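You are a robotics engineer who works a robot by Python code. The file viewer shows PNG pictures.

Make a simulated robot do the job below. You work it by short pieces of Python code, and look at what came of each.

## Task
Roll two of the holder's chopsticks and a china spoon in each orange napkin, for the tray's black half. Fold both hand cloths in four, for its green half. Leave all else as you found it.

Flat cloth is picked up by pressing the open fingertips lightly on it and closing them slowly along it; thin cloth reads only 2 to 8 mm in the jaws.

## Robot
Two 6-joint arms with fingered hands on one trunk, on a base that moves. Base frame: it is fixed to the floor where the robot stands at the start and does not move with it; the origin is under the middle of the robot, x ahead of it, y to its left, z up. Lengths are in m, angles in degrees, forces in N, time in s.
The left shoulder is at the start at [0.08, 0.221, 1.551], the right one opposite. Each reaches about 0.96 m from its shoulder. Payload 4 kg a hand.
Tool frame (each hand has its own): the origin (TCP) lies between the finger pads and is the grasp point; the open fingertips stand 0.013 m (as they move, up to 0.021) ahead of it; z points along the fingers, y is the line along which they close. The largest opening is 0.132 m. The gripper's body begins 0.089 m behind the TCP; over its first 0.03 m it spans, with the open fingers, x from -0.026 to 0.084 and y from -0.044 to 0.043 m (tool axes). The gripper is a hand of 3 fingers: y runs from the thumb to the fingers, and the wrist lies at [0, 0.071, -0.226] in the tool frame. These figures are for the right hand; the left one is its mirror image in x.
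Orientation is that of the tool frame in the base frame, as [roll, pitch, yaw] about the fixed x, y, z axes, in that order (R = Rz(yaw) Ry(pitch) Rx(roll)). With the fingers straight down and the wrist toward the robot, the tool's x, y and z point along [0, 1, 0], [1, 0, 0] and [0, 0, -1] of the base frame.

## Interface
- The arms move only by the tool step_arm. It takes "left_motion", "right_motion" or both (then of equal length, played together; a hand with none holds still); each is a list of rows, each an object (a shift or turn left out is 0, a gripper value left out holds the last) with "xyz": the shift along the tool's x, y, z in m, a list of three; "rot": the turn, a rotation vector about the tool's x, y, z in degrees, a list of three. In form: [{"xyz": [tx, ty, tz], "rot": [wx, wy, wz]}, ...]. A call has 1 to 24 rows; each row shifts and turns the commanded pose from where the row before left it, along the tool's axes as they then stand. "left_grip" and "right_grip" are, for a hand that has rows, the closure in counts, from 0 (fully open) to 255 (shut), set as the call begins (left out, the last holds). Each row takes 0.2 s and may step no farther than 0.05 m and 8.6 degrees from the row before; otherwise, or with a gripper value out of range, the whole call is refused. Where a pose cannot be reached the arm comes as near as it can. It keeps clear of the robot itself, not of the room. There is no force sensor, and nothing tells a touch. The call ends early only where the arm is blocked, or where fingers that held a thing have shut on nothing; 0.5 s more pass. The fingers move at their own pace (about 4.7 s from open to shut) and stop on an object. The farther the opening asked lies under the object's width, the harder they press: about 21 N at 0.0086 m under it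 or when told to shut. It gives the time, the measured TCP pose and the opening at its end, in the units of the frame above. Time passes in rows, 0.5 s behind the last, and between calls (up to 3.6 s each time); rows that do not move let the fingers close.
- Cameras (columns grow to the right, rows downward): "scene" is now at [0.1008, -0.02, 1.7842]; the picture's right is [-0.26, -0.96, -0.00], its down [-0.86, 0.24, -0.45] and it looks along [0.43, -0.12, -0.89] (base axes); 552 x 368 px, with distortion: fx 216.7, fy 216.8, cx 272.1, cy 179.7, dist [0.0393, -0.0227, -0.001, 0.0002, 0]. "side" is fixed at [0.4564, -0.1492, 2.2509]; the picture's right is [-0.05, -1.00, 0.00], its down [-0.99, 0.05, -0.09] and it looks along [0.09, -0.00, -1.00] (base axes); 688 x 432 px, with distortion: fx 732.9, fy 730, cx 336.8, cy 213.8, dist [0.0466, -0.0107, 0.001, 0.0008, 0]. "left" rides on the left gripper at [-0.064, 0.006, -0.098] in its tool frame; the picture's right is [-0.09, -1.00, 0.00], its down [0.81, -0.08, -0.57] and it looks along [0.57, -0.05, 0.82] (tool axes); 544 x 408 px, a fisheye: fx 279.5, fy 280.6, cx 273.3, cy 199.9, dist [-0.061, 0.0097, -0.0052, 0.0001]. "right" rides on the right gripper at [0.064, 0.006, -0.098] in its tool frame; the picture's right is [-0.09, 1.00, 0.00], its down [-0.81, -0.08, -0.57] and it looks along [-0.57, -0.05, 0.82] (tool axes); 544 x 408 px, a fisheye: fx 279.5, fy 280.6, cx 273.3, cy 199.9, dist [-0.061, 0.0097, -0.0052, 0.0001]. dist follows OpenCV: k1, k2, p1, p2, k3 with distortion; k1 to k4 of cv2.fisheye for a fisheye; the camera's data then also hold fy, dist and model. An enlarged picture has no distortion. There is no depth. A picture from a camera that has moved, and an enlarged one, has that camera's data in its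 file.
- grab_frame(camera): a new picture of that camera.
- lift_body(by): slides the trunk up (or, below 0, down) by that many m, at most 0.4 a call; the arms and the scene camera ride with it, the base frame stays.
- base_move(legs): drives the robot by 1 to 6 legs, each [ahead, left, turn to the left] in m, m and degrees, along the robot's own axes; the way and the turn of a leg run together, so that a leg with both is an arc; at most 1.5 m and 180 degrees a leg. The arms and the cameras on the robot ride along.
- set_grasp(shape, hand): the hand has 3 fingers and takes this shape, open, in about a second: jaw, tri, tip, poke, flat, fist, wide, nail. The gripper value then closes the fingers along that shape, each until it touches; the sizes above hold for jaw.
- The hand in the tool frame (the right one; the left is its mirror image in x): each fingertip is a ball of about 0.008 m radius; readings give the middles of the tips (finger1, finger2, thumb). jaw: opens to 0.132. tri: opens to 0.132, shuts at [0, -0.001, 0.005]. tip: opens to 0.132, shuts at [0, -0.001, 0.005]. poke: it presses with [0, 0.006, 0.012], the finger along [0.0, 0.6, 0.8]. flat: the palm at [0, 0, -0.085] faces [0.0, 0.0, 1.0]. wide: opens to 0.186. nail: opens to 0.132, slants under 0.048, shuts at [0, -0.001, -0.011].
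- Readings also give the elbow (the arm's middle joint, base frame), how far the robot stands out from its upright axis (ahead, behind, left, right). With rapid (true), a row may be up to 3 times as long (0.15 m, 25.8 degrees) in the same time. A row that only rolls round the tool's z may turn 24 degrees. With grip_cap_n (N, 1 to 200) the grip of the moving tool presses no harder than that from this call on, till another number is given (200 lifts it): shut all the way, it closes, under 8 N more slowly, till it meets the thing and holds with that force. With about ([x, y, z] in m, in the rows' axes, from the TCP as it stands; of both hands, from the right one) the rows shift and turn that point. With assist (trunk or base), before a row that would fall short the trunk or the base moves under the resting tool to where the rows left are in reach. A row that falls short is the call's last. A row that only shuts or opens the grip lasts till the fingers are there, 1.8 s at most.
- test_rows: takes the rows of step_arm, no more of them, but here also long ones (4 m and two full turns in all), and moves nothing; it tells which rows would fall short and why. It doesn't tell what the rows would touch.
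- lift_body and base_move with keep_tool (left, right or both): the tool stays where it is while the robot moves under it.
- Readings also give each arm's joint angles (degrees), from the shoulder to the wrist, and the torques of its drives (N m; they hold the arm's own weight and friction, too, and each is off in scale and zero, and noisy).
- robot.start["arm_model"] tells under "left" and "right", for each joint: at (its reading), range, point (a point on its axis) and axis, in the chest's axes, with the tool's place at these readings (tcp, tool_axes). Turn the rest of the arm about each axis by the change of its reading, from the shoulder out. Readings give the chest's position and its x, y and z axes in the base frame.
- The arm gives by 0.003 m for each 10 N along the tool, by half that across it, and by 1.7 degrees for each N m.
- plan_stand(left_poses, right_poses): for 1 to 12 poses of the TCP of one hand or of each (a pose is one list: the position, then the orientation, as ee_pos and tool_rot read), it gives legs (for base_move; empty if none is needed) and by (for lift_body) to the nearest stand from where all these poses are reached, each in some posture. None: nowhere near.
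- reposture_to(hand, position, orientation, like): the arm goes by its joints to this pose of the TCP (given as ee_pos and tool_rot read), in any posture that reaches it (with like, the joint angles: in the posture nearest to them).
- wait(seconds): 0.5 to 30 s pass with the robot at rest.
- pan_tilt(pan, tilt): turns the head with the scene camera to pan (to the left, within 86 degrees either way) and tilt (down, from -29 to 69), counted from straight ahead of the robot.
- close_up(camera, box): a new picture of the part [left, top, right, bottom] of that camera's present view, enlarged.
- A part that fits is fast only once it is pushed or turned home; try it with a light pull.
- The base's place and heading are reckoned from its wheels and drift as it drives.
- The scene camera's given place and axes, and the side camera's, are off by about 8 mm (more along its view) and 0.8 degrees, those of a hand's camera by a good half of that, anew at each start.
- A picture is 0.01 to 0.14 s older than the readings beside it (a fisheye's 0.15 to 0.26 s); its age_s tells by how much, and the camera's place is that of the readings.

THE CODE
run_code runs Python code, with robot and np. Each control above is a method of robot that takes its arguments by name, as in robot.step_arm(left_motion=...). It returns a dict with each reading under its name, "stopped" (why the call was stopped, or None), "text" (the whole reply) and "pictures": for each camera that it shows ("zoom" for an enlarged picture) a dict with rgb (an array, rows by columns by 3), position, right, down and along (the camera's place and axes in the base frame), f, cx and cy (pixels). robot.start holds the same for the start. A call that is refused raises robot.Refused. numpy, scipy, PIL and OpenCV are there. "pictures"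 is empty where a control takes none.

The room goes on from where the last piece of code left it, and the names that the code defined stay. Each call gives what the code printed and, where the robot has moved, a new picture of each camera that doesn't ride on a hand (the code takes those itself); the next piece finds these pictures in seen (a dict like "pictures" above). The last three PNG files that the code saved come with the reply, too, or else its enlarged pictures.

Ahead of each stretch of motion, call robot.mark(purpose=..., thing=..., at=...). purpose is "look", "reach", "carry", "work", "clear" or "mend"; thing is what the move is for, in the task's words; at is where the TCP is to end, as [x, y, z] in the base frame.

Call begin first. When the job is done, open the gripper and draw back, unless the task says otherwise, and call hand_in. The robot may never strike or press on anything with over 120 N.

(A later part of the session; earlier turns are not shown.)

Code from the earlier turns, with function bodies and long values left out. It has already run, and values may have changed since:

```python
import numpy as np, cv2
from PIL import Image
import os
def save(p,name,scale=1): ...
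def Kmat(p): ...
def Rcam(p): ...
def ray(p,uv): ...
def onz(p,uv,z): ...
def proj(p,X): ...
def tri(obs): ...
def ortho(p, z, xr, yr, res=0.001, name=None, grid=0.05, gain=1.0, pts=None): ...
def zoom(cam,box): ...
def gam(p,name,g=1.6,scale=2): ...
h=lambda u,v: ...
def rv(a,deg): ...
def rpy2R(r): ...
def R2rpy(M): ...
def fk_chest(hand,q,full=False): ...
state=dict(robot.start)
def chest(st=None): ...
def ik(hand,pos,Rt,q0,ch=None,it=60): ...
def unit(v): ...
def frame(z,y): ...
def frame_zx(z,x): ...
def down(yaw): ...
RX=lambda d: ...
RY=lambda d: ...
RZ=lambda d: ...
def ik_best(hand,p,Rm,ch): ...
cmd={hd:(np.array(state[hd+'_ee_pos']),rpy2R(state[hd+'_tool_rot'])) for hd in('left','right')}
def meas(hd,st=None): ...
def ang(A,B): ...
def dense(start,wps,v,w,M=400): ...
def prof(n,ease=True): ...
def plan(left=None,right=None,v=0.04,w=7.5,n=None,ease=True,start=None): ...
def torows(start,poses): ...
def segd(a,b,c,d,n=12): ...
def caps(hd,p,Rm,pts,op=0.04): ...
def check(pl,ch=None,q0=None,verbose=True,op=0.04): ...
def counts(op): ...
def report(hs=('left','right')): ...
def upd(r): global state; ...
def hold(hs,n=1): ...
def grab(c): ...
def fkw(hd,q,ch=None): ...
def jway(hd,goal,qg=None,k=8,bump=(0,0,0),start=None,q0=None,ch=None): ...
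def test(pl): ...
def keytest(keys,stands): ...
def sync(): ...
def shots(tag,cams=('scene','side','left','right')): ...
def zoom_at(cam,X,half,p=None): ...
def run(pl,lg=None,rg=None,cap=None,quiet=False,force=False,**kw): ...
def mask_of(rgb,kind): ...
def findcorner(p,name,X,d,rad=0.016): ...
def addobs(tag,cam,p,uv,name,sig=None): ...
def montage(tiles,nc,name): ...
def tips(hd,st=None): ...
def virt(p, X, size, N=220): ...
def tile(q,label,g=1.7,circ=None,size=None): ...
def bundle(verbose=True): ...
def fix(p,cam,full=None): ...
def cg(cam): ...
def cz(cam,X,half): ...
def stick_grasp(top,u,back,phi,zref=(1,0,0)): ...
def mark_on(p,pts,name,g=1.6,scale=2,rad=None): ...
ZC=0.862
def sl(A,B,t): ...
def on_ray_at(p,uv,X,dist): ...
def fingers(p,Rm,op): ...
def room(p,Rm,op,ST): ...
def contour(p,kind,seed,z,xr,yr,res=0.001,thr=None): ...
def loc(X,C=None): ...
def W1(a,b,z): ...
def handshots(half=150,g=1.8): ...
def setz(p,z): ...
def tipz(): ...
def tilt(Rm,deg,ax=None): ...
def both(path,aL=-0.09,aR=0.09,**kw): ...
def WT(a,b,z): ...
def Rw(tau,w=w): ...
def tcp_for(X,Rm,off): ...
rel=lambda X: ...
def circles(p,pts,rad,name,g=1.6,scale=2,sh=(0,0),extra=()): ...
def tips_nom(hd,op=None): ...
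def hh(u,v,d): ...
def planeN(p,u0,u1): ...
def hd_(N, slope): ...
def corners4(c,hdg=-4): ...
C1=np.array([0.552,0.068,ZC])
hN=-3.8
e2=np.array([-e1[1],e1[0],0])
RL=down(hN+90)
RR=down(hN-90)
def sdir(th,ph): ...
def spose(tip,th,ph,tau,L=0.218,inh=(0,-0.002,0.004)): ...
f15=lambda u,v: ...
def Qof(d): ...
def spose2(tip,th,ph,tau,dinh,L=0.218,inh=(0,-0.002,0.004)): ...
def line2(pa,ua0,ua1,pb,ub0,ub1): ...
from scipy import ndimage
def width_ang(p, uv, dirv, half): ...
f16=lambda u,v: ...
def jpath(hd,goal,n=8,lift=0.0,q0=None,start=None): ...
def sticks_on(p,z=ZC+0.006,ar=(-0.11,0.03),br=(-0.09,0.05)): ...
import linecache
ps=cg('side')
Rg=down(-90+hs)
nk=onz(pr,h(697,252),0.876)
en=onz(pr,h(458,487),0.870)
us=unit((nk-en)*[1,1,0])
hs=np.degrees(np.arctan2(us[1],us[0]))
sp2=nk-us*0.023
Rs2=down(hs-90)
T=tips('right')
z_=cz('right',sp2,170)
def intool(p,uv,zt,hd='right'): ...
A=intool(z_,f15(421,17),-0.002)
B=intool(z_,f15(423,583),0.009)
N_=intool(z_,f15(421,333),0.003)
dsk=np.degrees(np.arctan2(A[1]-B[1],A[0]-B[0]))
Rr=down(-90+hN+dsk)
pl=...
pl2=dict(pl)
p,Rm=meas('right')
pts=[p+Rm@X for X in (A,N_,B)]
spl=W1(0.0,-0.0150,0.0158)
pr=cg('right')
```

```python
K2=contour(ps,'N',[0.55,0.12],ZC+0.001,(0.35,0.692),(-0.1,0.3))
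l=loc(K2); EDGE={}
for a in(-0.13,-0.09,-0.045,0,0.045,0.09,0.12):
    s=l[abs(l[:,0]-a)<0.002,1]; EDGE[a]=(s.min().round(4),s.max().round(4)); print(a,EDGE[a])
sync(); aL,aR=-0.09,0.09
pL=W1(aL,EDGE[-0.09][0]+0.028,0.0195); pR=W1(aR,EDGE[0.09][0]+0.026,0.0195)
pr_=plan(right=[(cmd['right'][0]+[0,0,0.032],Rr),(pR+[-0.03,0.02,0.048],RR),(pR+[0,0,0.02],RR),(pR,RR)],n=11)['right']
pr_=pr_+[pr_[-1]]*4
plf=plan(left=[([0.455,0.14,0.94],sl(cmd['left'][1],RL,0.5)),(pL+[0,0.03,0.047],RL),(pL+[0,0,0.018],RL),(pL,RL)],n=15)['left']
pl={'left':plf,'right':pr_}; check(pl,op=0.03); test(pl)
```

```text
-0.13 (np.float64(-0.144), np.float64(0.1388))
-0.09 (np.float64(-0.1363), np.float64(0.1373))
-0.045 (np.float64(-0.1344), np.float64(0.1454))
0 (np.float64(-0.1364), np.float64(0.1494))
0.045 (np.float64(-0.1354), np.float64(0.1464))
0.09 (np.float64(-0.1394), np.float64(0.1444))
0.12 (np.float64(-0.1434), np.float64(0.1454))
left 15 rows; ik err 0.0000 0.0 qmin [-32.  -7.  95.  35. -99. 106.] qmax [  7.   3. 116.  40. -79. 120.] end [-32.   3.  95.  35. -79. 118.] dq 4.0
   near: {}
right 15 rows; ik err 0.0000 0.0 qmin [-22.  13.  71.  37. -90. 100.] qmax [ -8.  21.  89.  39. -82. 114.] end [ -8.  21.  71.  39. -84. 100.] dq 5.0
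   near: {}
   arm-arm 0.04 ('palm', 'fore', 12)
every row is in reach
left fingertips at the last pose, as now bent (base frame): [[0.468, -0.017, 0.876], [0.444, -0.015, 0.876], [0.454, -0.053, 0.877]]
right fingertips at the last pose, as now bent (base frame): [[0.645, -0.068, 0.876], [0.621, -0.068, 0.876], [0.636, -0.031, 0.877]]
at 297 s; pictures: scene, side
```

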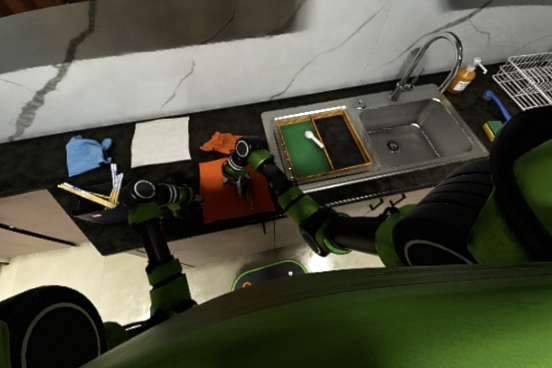

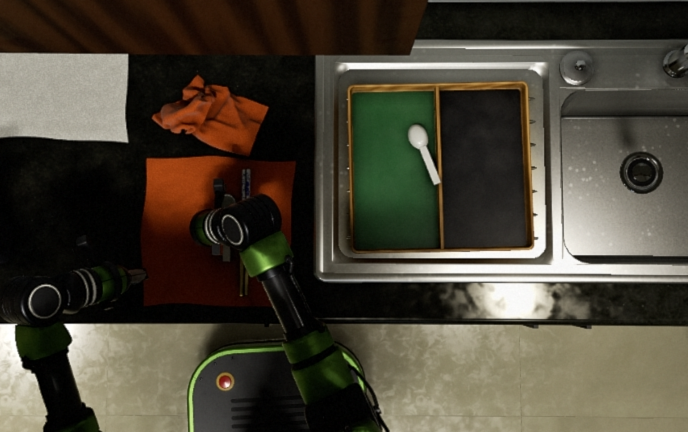

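```python
robot.mark(purpose='reach',thing='right edge of the napkin',at=pR.round(3).tolist())
run(pl,lg=counts(0.029))
def edgeview(bs,name='h.png',half=130,g=1.8,ops=None,zz=0.002):
    ims=[]
    for hd in('left','right'):
        pm,Rm=meas(hd); p=cz(hd,pm,half); im=(255*(p['rgb']/255.)**(1/g)).astype(np.uint8); s=720/im.shape[0]; im=cv2.resize(im,(720,720),interpolation=cv2.INTER_CUBIC)
        for t in tips_nom(hd,ops):
            uv=proj(p,setz(t,ZC+zz))[0]*s; cv2.drawMarker(im,(int(uv[0]),int(uv[1])),(0,255,0),cv2.MARKER_CROSS,10,1)
        ims.append(im)
    Image.fromarray(np.hstack(ims)).save(name)
edgeview(None,ops=0.029)
for hd in('left','right'):
    pm=meas(hd)[0]; p=cg(hd); a0=loc(pm)[0]
    B=np.arange(-0.16,-0.10,0.0003)
    for da in (0.03,0.04):
        a=a0+da
        uv=proj(p,np.array([W1(a,b,0.002) for b in B])); v=ndimage.map_coordinates(p['rgb'][...,0].astype(float)-p['rgb'][...,2],uv[:,::-1].T,order=1)
        print(hd,round(a,3),'edge',B[np.argmax(v>0.5*np.median(v[-30:]))].round(4),'tcp b',loc(pm)[1].round(4))
```

```text
left at [ 0.4547 -0.0338  0.8817] err mm [-0.3  0.3  0.2] deg 0.14 open 0.0295 q [-32.   3.  96.  35. -79. 118.] tau [-0.34  8.37  9.33  0.63  0.27  0.08]
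right at [ 0.6349 -0.051   0.8812] err mm [ 0.6  0.1 -0.3] deg 0.47 open 0.0208 q [ -8.  21.  72.  39. -85. 101.] tau [-1.28 23.33 10.72  0.64 -0.31 -0.05]
t 300.9 chest [0.0437, 0.0291, 1.4666] stopped None
left -0.06 edge -0.1309 tcp b -0.108
left -0.05 edge -0.16 tcp b -0.108
right 0.121 edge -0.1276 tcp b -0.1132
right 0.131 edge -0.1399 tcp b -0.1132
at 301 s; pictures: scene, side, h.png
```

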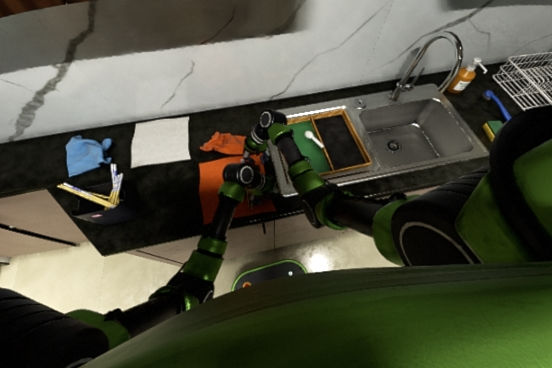

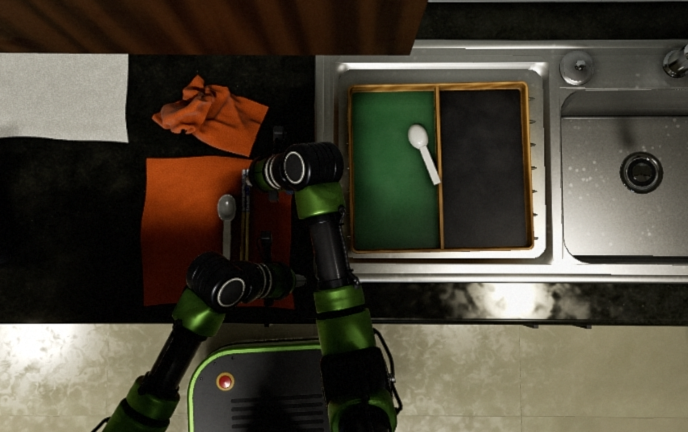

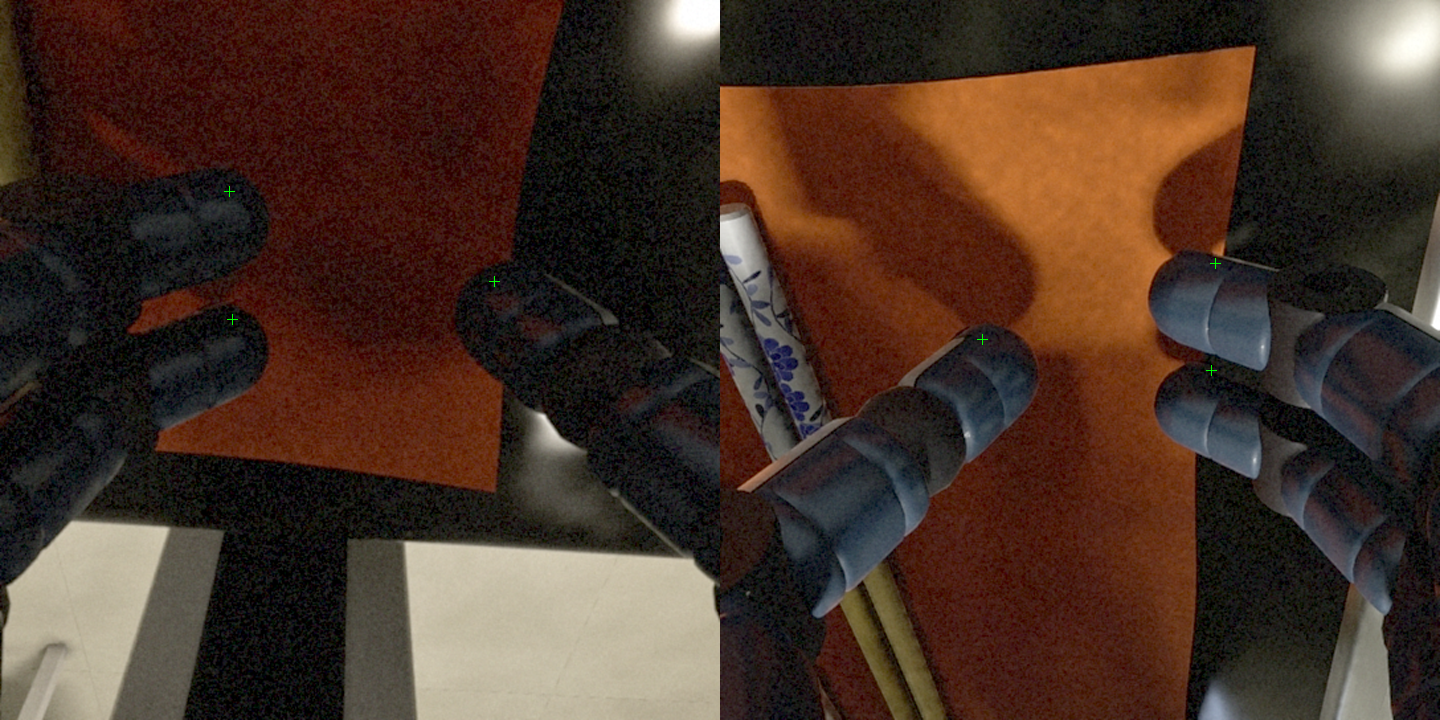

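```python
sync()
pL=cmd['left'][0]+e2*0.0005; pR=cmd['right'][0]+e2*0.0035
run(plan(left=[(setz(pL,0.879),RL),(setz(pL,0.873),RL)],right=[(setz(pR,0.879),RR),(setz(pR,0.873),RR)],n=4,ease=False),rg=counts(0.029)); print(tipz())
robot.mark(purpose='work',thing='pinch the napkin\'s right edge',at=(pR+e2*0.011).round(3).tolist())
pl=plan(left=[(setz(pL+e2*0.011,0.8733),RL)],right=[(setz(pR+e2*0.011,0.8733),RR)],n=4,ease=False)
for hd in pl: pl[hd]+=[pl[hd][-1]]*2
run(pl,lg=255,rg=255,cap=14)
print(state['left_fingertips'],state['right_fingertips']); handshots(150)
print(loc(cmd['left'][0]),loc(cmd['right'][0]))
```

```text
left at [ 0.4548 -0.0342  0.8751] err mm [ 0.1 -0.9  2.1] deg 0.14 open 0.0295 q [-32.   3.  95.  35. -78. 117.] tau [-0.15  7.73  7.07  0.29  0.16  0.06]
right at [ 0.6348 -0.0469  0.8749] err mm [-0.3  0.6  1.9] deg 0.37 open 0.0298 q [ -8.  21.  70.  39. -83. 100.] tau [-1.980e+00  2.126e+01  8.550e+00  4.500e-01 -2.800e-01 -2.000e-02]
t 301.9 chest [0.0429, 0.0292, 1.4668] stopped None
[[0.8621, 0.8614, 0.8629], [0.8619, 0.8619, 0.8627]]
left at [ 0.4558 -0.0227  0.8762] err mm [ 0.3 -0.4  2.9] deg 0.10 open 0.0 q [-31.   2.  96.  36. -79. 116.] tau [-0.62  6.42  6.77  0.22  0.06  0.12]
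right at [ 0.6353 -0.0354  0.8754] err mm [-0.6  1.1  2.1] deg 0.41 open 0.0 q [-10.  21.  70.  39. -82. 101.] tau [-1.15 21.45  9.43  0.22 -0.31  0.04]
t 303.7 chest [0.0425, 0.0295, 1.4668] stopped None
[[-0.012, 0.0062, 0.0069], [0.0125, 0.0057, 0.0069], [-0.0007, -0.0078, 0.0049]] [[0.0123, 0.0056, 0.0058], [-0.0123, 0.006, 0.0059], [-0.0005, -0.0071, 0.0054]]
[-0.0903394  -0.09652464] [ 0.09060434 -0.09874427]
at 304 s; pictures: scene, side, h.png
```

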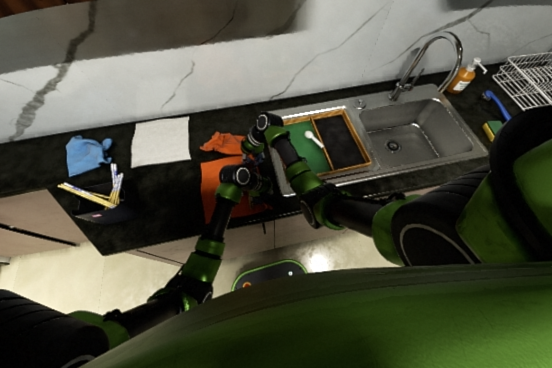

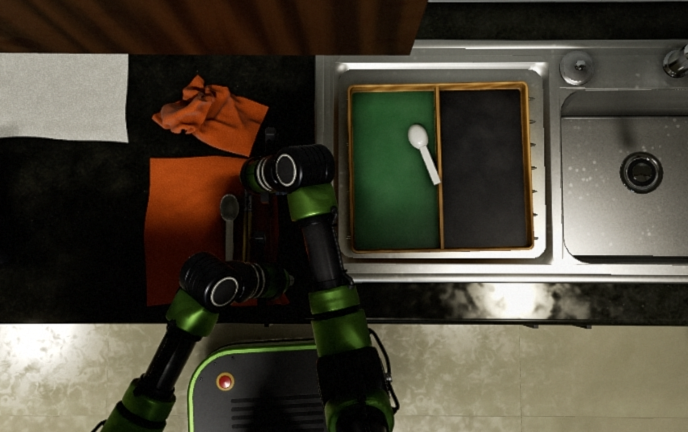

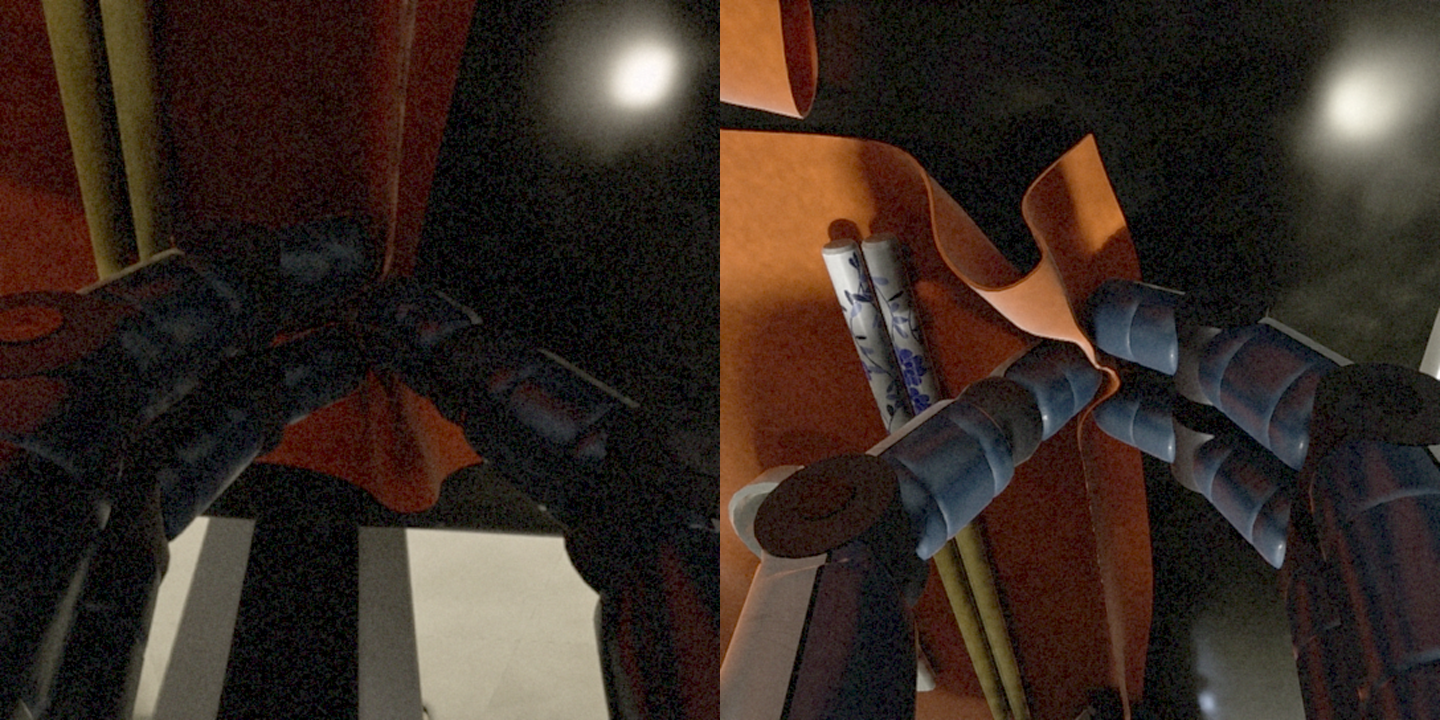

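```python
robot.mark(purpose='work',thing='roll the napkin over its chopsticks and spoon',at=W1(0.09,0.015,0.03).round(3).tolist())
pl=both([(-0.090,0.032,-5),(-0.068,0.046,-14),(-0.038,0.048,-23),(-0.010,0.042,-29)],v=0.011,w=4); check(pl,op=0.0)
run(pl); handshots(190)
mark_on(cz('side',C1,130),[],'b.png',g=1.9); gam(cz('scene',C1,55),'c.png',1.9)
```

```text
left 12 rows; ik err 0.0000 0.0 qmin [-30.  -4.  96.  37. -92.  92.] qmax [ -3.   2. 101.  69. -79. 115.] end [ -3.  -4.  96.  69. -92.  92.] dq 4.0
   near: {}
right 12 rows; ik err 0.0000 0.0 qmin [-29.  22.  48.  10. -86. 101.] qmax [-10.  38.  71.  38. -80. 122.] end [-29.  38.  48.  10. -80. 122.] dq 4.0
   near: {}
   arm-arm 0.048 ('cam', 'palm', 3)
left at [0.4622 0.0634 0.9043] err mm [ 0.7 -0.6  0.3] deg 0.22 open 0.0 q [ -3.  -5.  98.  69. -92.  92.] tau [-0.62  6.29  9.24  1.06 -0.01  0.15]
right at [0.6407 0.0523 0.9045] err mm [-0.4  0.2  0.5] deg 0.25 open 0.0 q [-29.  37.  50.   9. -81. 122.] tau [-0.63 29.71 11.5  -0.09 -0.2  -0.14]
t 307.7 chest [0.0438, 0.0305, 1.4666] stopped None
at 308 s; pictures: scene, side, h.png, b.png, c.png
```

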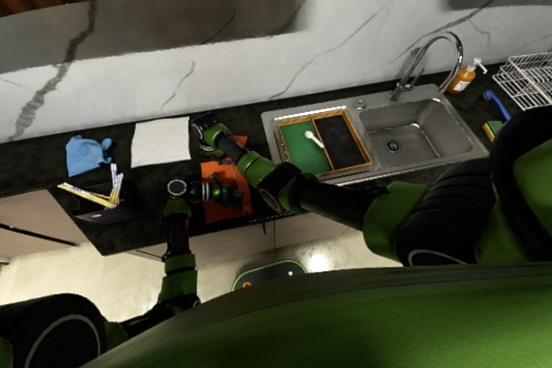

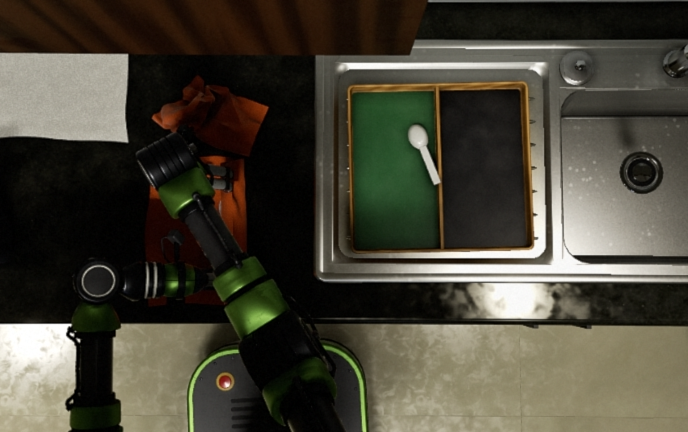

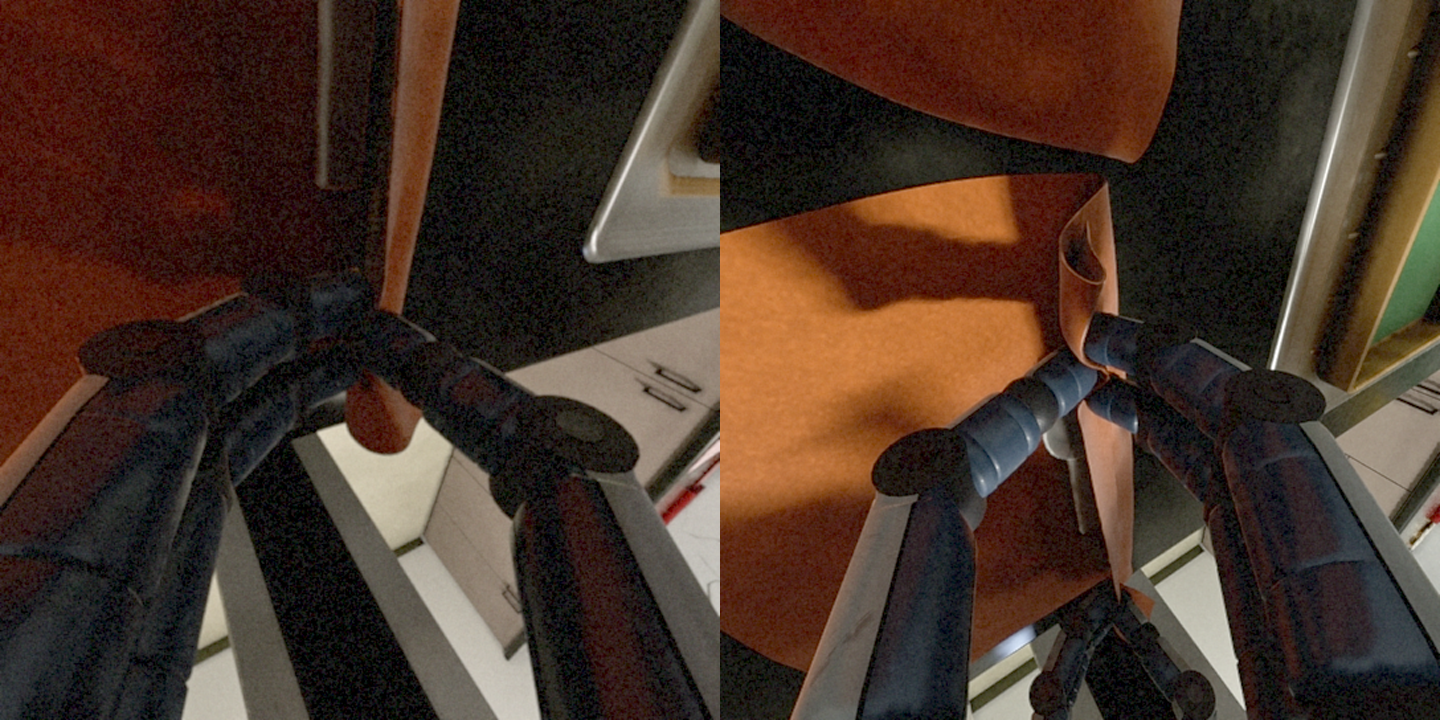

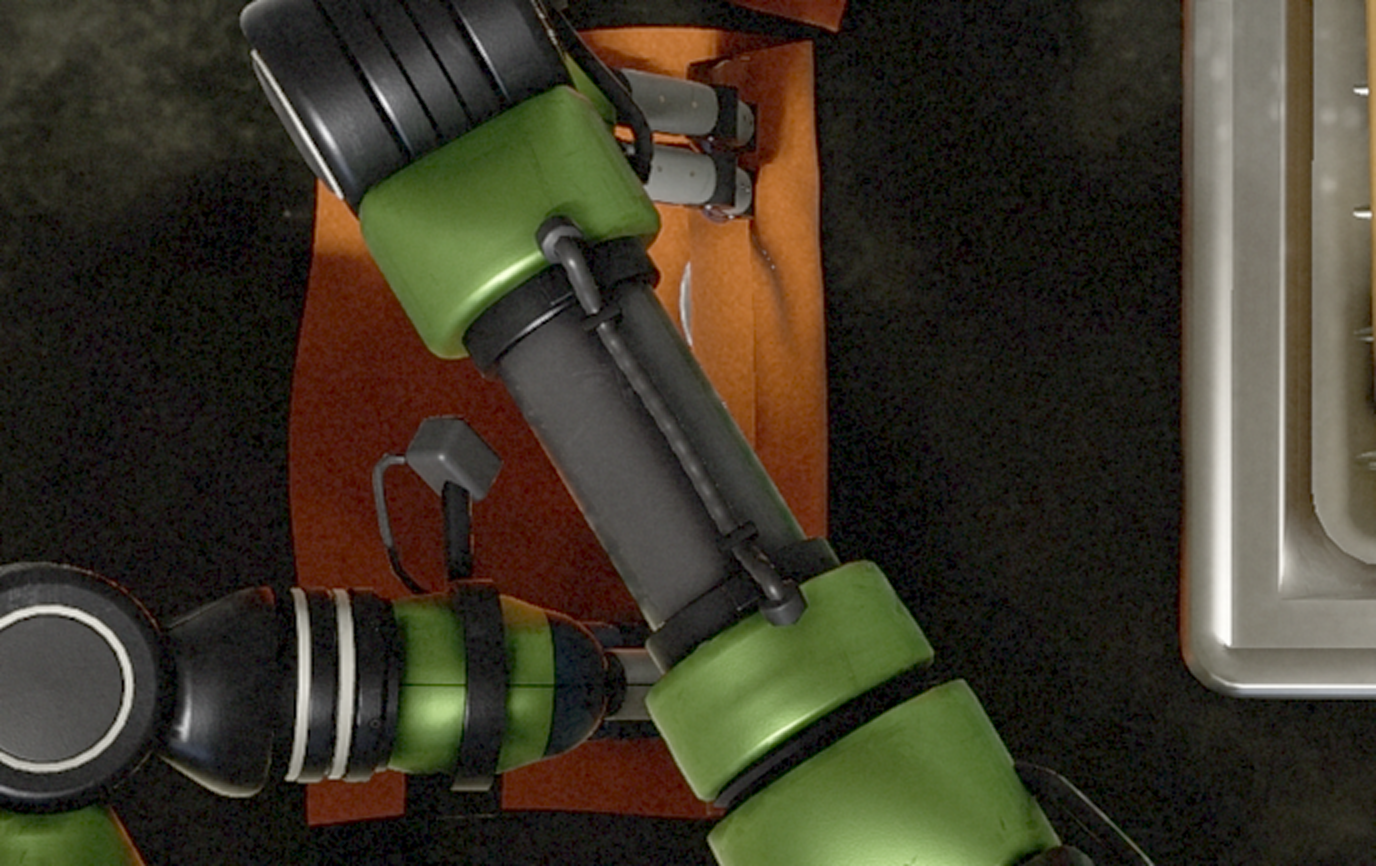

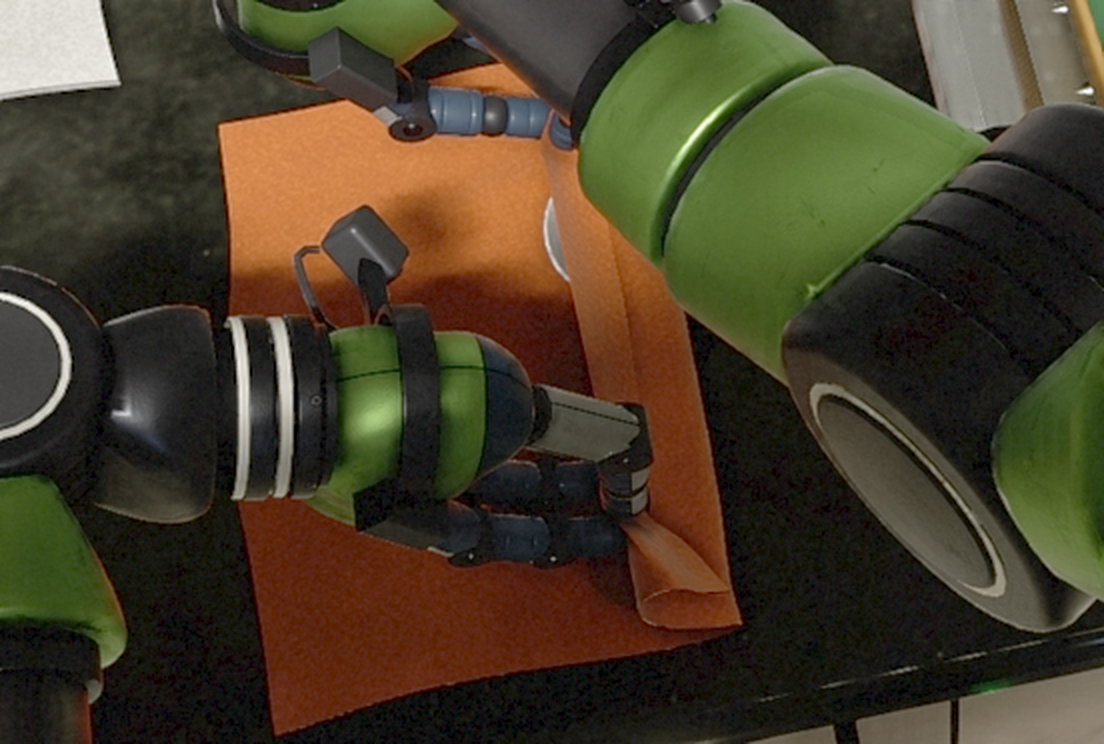

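```python
pl=both([(0.008,0.039,-31),(0.022,0.028,-33)],v=0.008,w=4)
run(pl); handshots(190)
mark_on(cz('side',C1,130),[W1(0,b,0.01) for b in(-0.04,0,0.04)],'b.png',g=1.9); gam(cz('scene',C1,55),'c.png',1.9)
```

```text
left at [0.4638 0.096  0.8898] err mm [ 0.1  0.1 -0.2] deg 0.32 open 0.0 q [  4.  -4.  92.  72. -98.  86.] tau [-1.18  6.14  8.98  0.95 -0.28  0.33]
right at [0.6426 0.0847 0.89  ] err mm [-0.7  0.7 -0. ] deg 0.44 open 0.0 q [-33.  47.  28.   6. -71. 125.] tau [-1.500e+00  3.375e+01  1.073e+01 -3.300e-01  2.000e-02 -1.100e-01]
t 309.6 chest [0.0439, 0.0307, 1.4666] stopped None
at 310 s; pictures: scene, side, h.png, b.png, c.png
```

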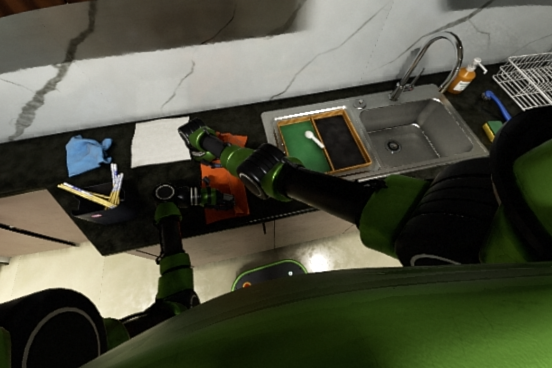

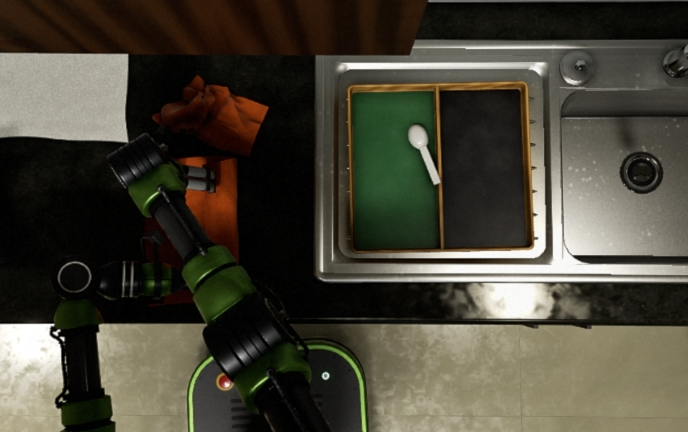

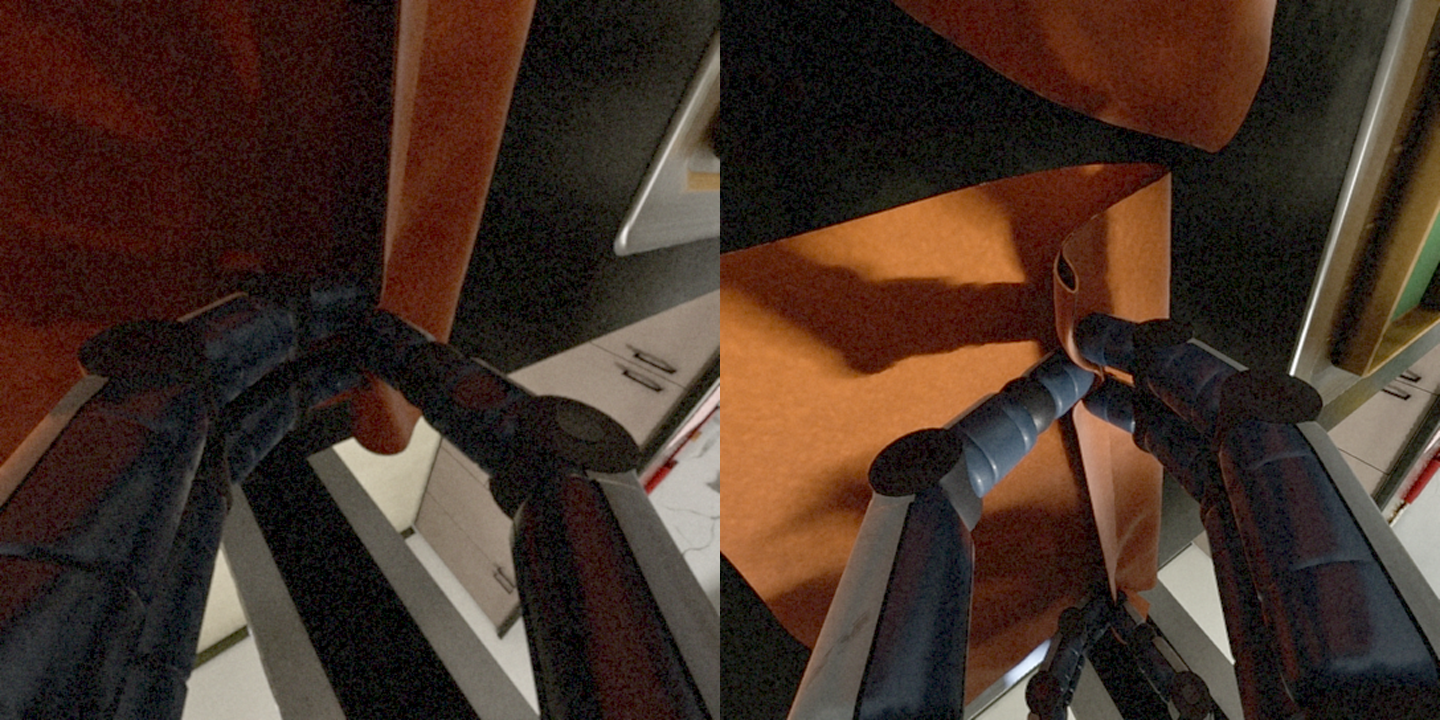

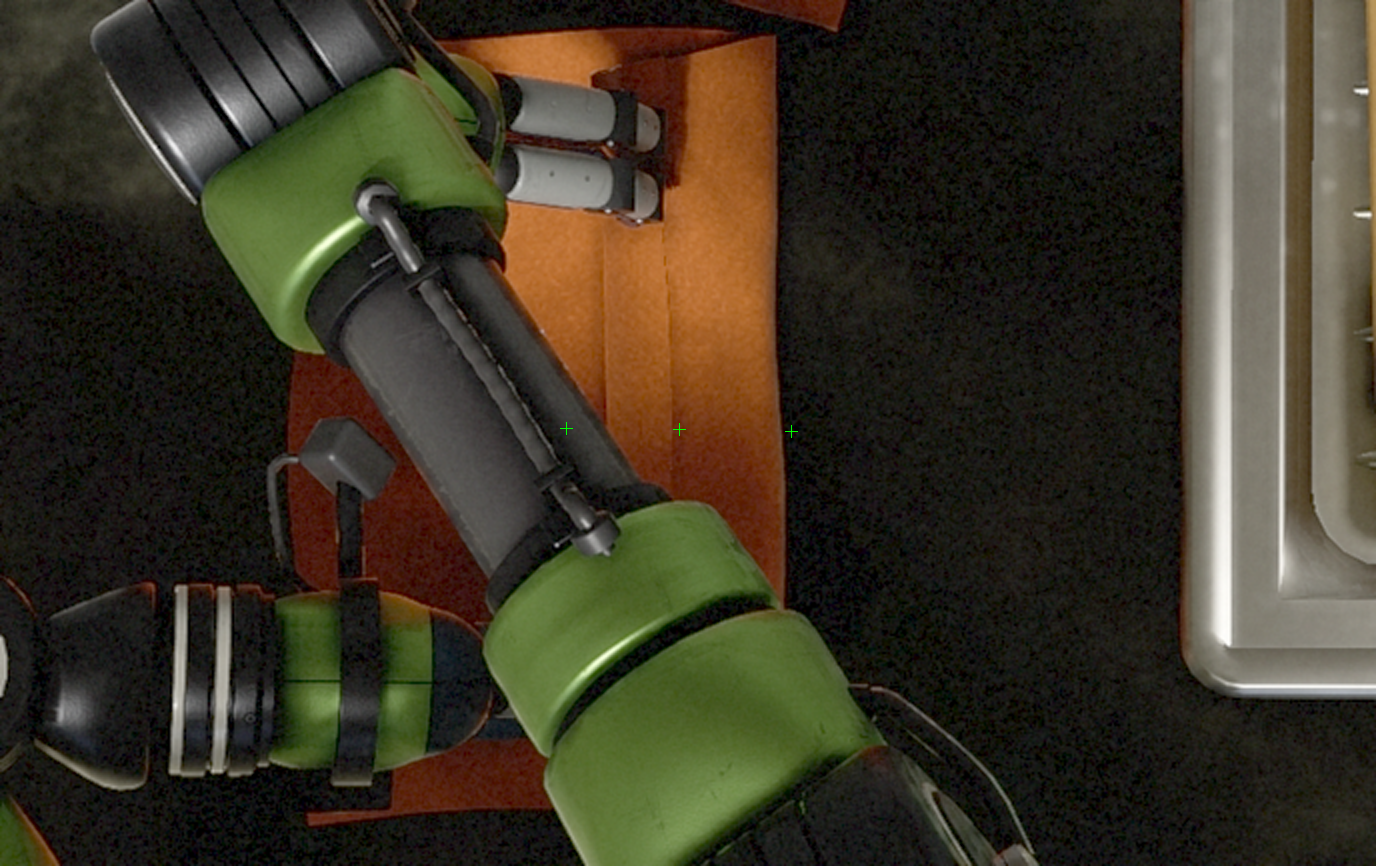

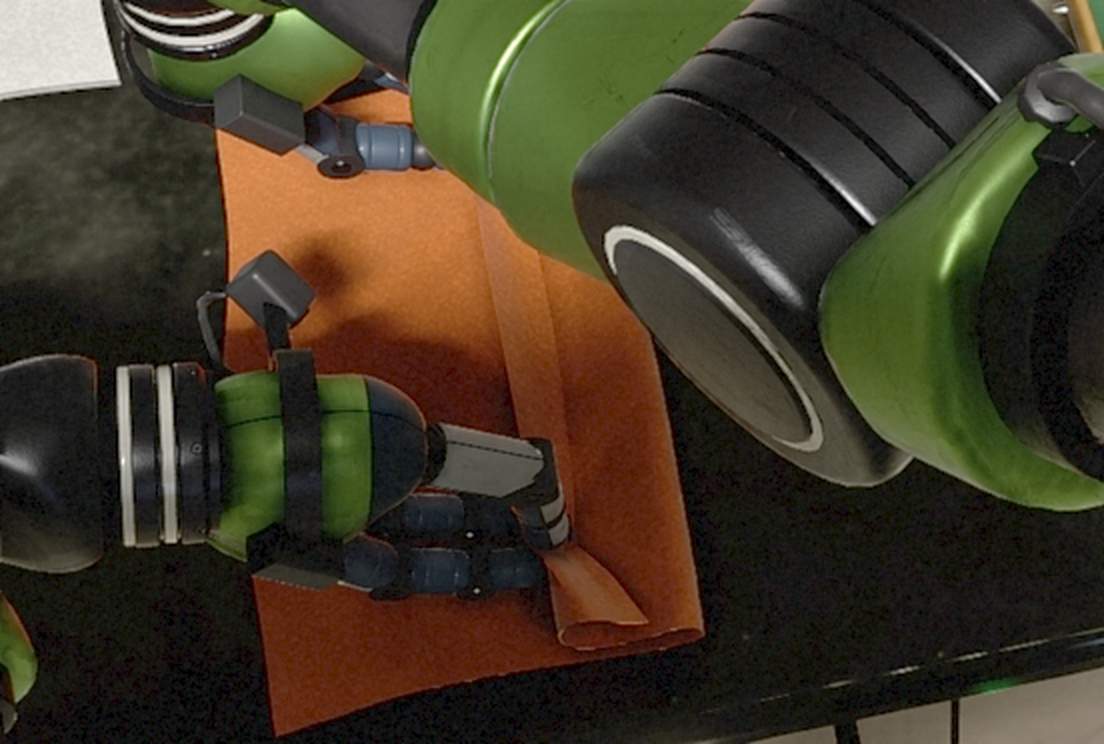

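```python
run(hold(['left','right']),lg=counts(0.022),rg=counts(0.022),quiet=True)
handshots(170); os.replace('h.png','a.png')
sync()
bLl,bLr=0.131-0.0233,0.138-0.0233
robot.mark(purpose='reach',thing='left edge of the napkin',at=W1(0.09,bLr,0.012).round(3).tolist())
def both2(pathL,pathR,aL=-0.09,aR=0.09,**kw):
    return plan(left=[(W1(aL,b,z),tilt(RL,t)) for b,z,t in pathL],right=[(W1(aR,b,z),tilt(RR,t)) for b,z,t in pathR],**kw)
mk=lambda bL:[(0.031,0.048,-27),(0.075,0.054,-11),(bL-0.004,0.036,-1),(bL,0.0195,0)]
pl=both2(mk(bLl),mk(bLr),v=0.02,w=6); check(pl,op=0.03)
run(pl)
edgeview(None,ops=0.0235); gam(cz('scene',C1,55),'c.png',1.9)
```

```text
left 9 rows; ik err 0.0000 0.0 qmin [  -0.   -4.   94.   40. -102.   88.] qmax [  4.  -3. 106.  71. -97.  96.] end [ -0.  -4. 103.  40. -99.  93.] dq 5.0
   near: {}
right 9 rows; ik err 0.0000 0.0 qmin [-32.  39.  33.   8. -77. 110.] qmax [-29.  46.  50.  38. -61. 124.] end [-29.  41.  39.  38. -61. 110.] dq 9.0
   near: {}
   arm-arm 0.048 ('cam', 'palm', 7)
left at [0.4693 0.1816 0.8814] err mm [-0.   0.2 -0.1] deg 0.37 open 0.0236 q [  0.  -5. 104.  41. -99.  93.] tau [-0.92  6.18  9.1   0.48  0.21  0.01]
right at [0.6489 0.1764 0.8817] err mm [-0.5 -0.1  0.2] deg 0.52 open 0.0239 q [-30.  40.  41.  37. -62. 110.] tau [-9.700e-01  3.126e+01  1.012e+01  6.700e-01 -6.000e-02 -3.000e-02]
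t 313.3 chest [0.0439, 0.0308, 1.4666] stopped None
at 313 s; pictures: scene, side, a.png, h.png, c.png
```

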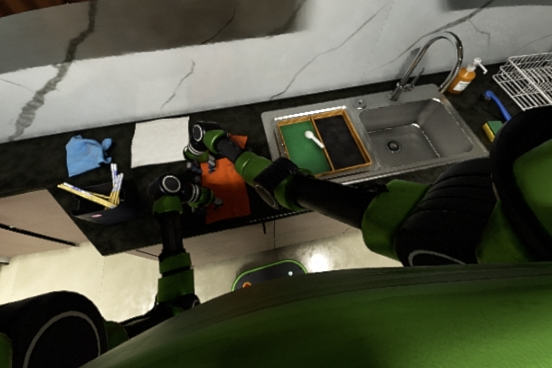

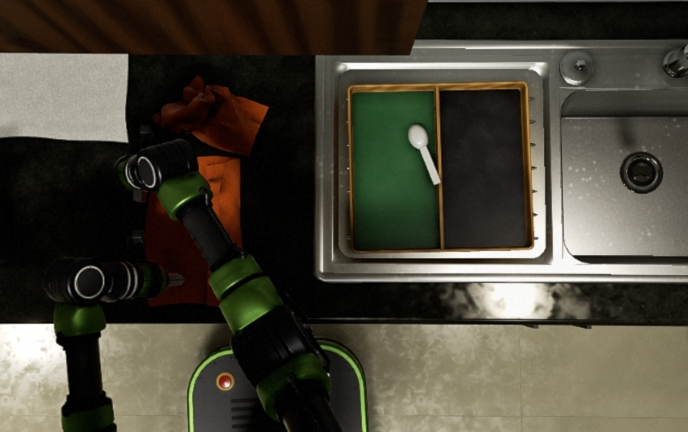

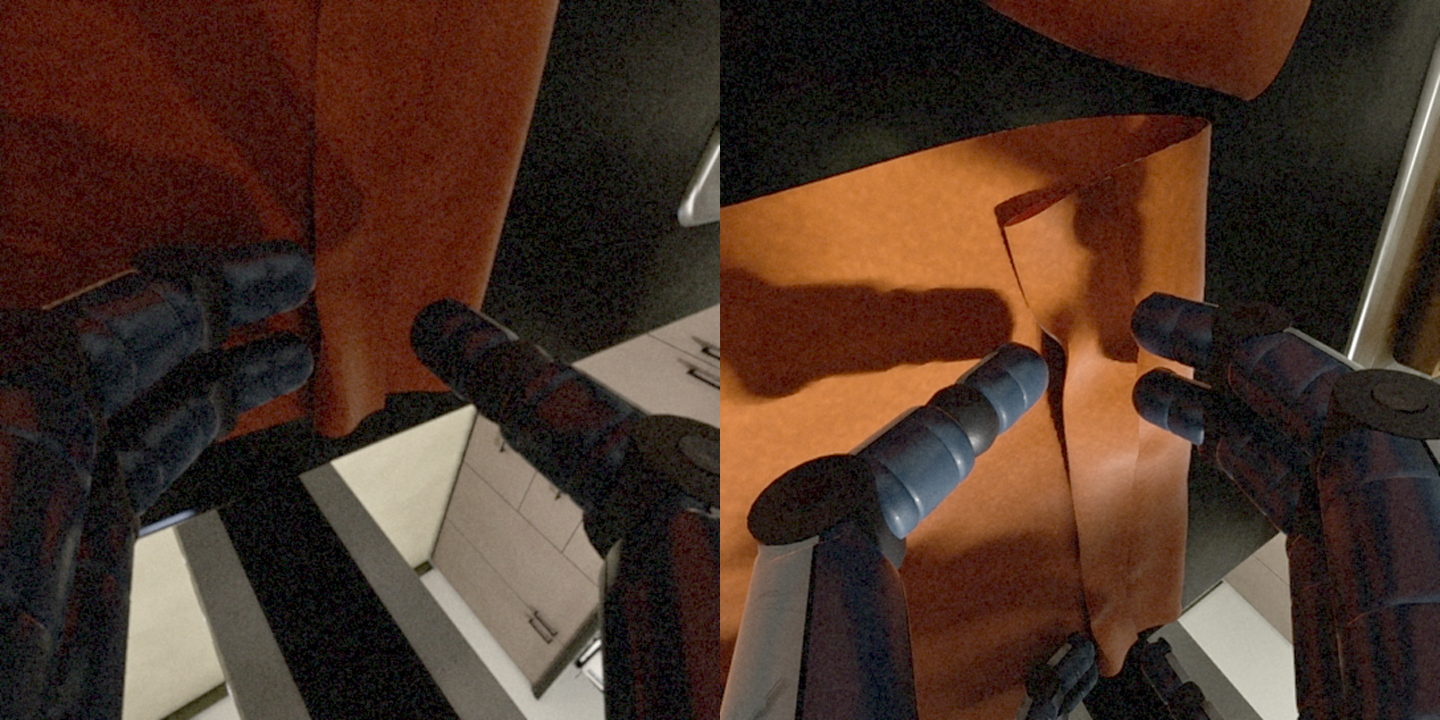

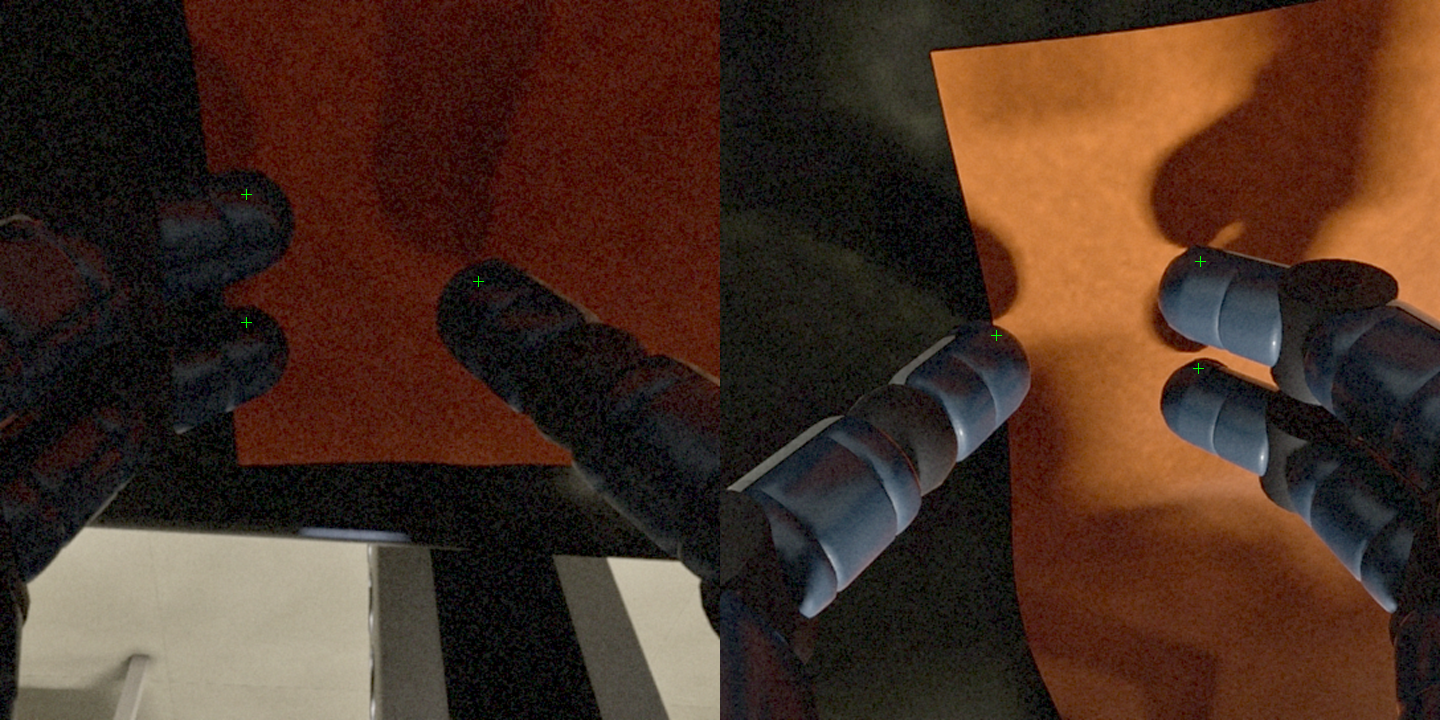

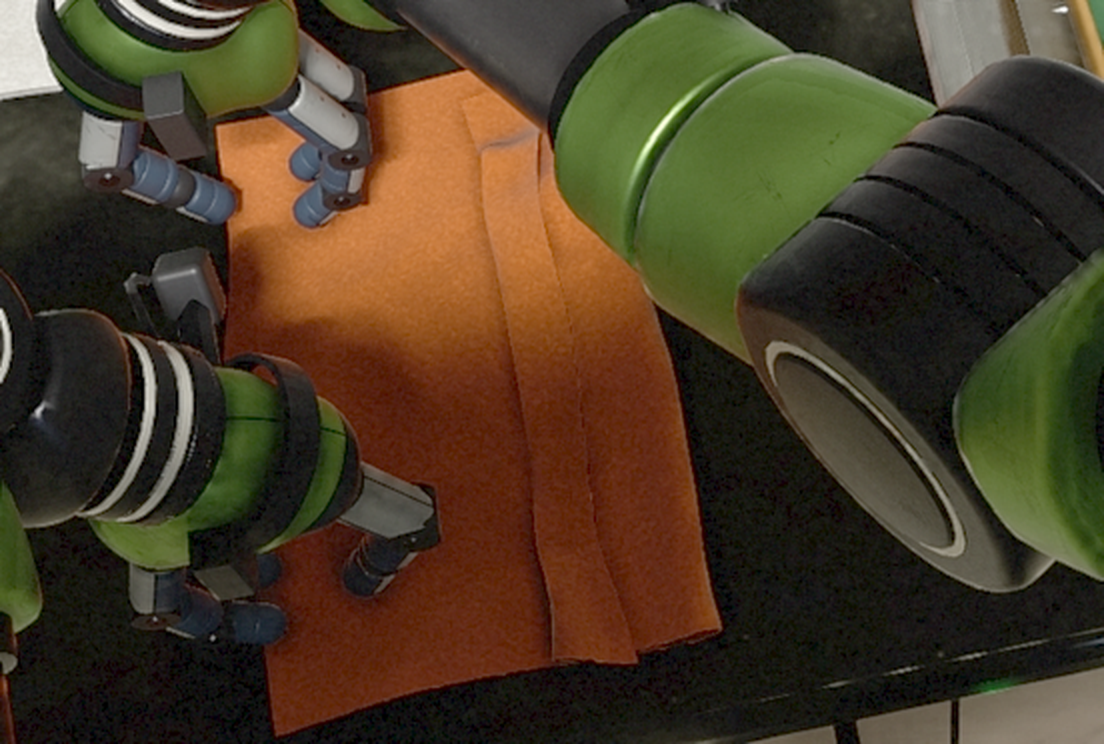

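```python
sync()
pL=cmd['left'][0]+e2*0.0005; pR=cmd['right'][0]-e2*0.003
run(plan(left=[(setz(pL,0.879),RL),(setz(pL,0.8735),RL)],right=[(setz(pR,0.879),RR),(setz(pR,0.8735),RR)],n=3,ease=False))
robot.mark(purpose='work',thing='pinch the napkin\'s left edge',at=(pR-e2*0.011).round(3).tolist())
pl=plan(left=[(setz(pL-e2*0.011,0.874),RL)],right=[(setz(pR-e2*0.011,0.874),RR)],n=3,ease=False)
for hd in pl: pl[hd]+=[pl[hd][-1]]*2
run(pl,lg=255,rg=255,cap=14)
print(state['left_fingertips'],state['right_fingertips']); handshots(150)
print(loc(cmd['left'][0]),loc(cmd['right'][0])); gam(cz('scene',C1,55),'c.png',1.9)
```

```text
left at [0.4692 0.1814 0.875 ] err mm [-0.1 -0.7  1.5] deg 0.46 open 0.0236 q [  0.  -5. 103.  40. -99.  93.] tau [-1.28  5.88  7.14  0.34  0.12  0.1 ]
right at [0.6491 0.1732 0.8747] err mm [ 0.4 -0.2  1.2] deg 0.30 open 0.0242 q [-29.  40.  39.  38. -60. 109.] tau [-2.2  28.8   9.47  0.41 -0.14  0.06]
t 314.3 chest [0.0431, 0.0304, 1.4668] stopped None
left at [0.4689 0.1707 0.8764] err mm [ 0.3 -0.4  2.4] deg 0.45 open 0.0 q [ -2.  -5. 103.  40. -98.  94.] tau [-0.7   4.22  6.31  0.44  0.01  0.14]
right at [0.6477 0.1622 0.8755] err mm [-0.3 -0.2  1.5] deg 0.30 open 0.0 q [-28.  38.  42.  38. -62. 110.] tau [-1.050e+00  2.686e+01  8.350e+00 -1.900e-01 -9.000e-02 -2.000e-02]
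t 315.9 chest [0.0424, 0.0305, 1.4668] stopped None
[[-0.0125, 0.005, 0.0062], [0.0123, 0.0042, 0.0072], [-0.001, -0.0083, 0.0054]] [[0.0116, 0.0051, 0.0068], [-0.0123, 0.0048, 0.006], [0.0002, -0.0083, 0.0048]]
[-0.0900469  0.0973694] [0.08950287 0.10058362]
at 316 s; pictures: scene, side, h.png, c.png
```

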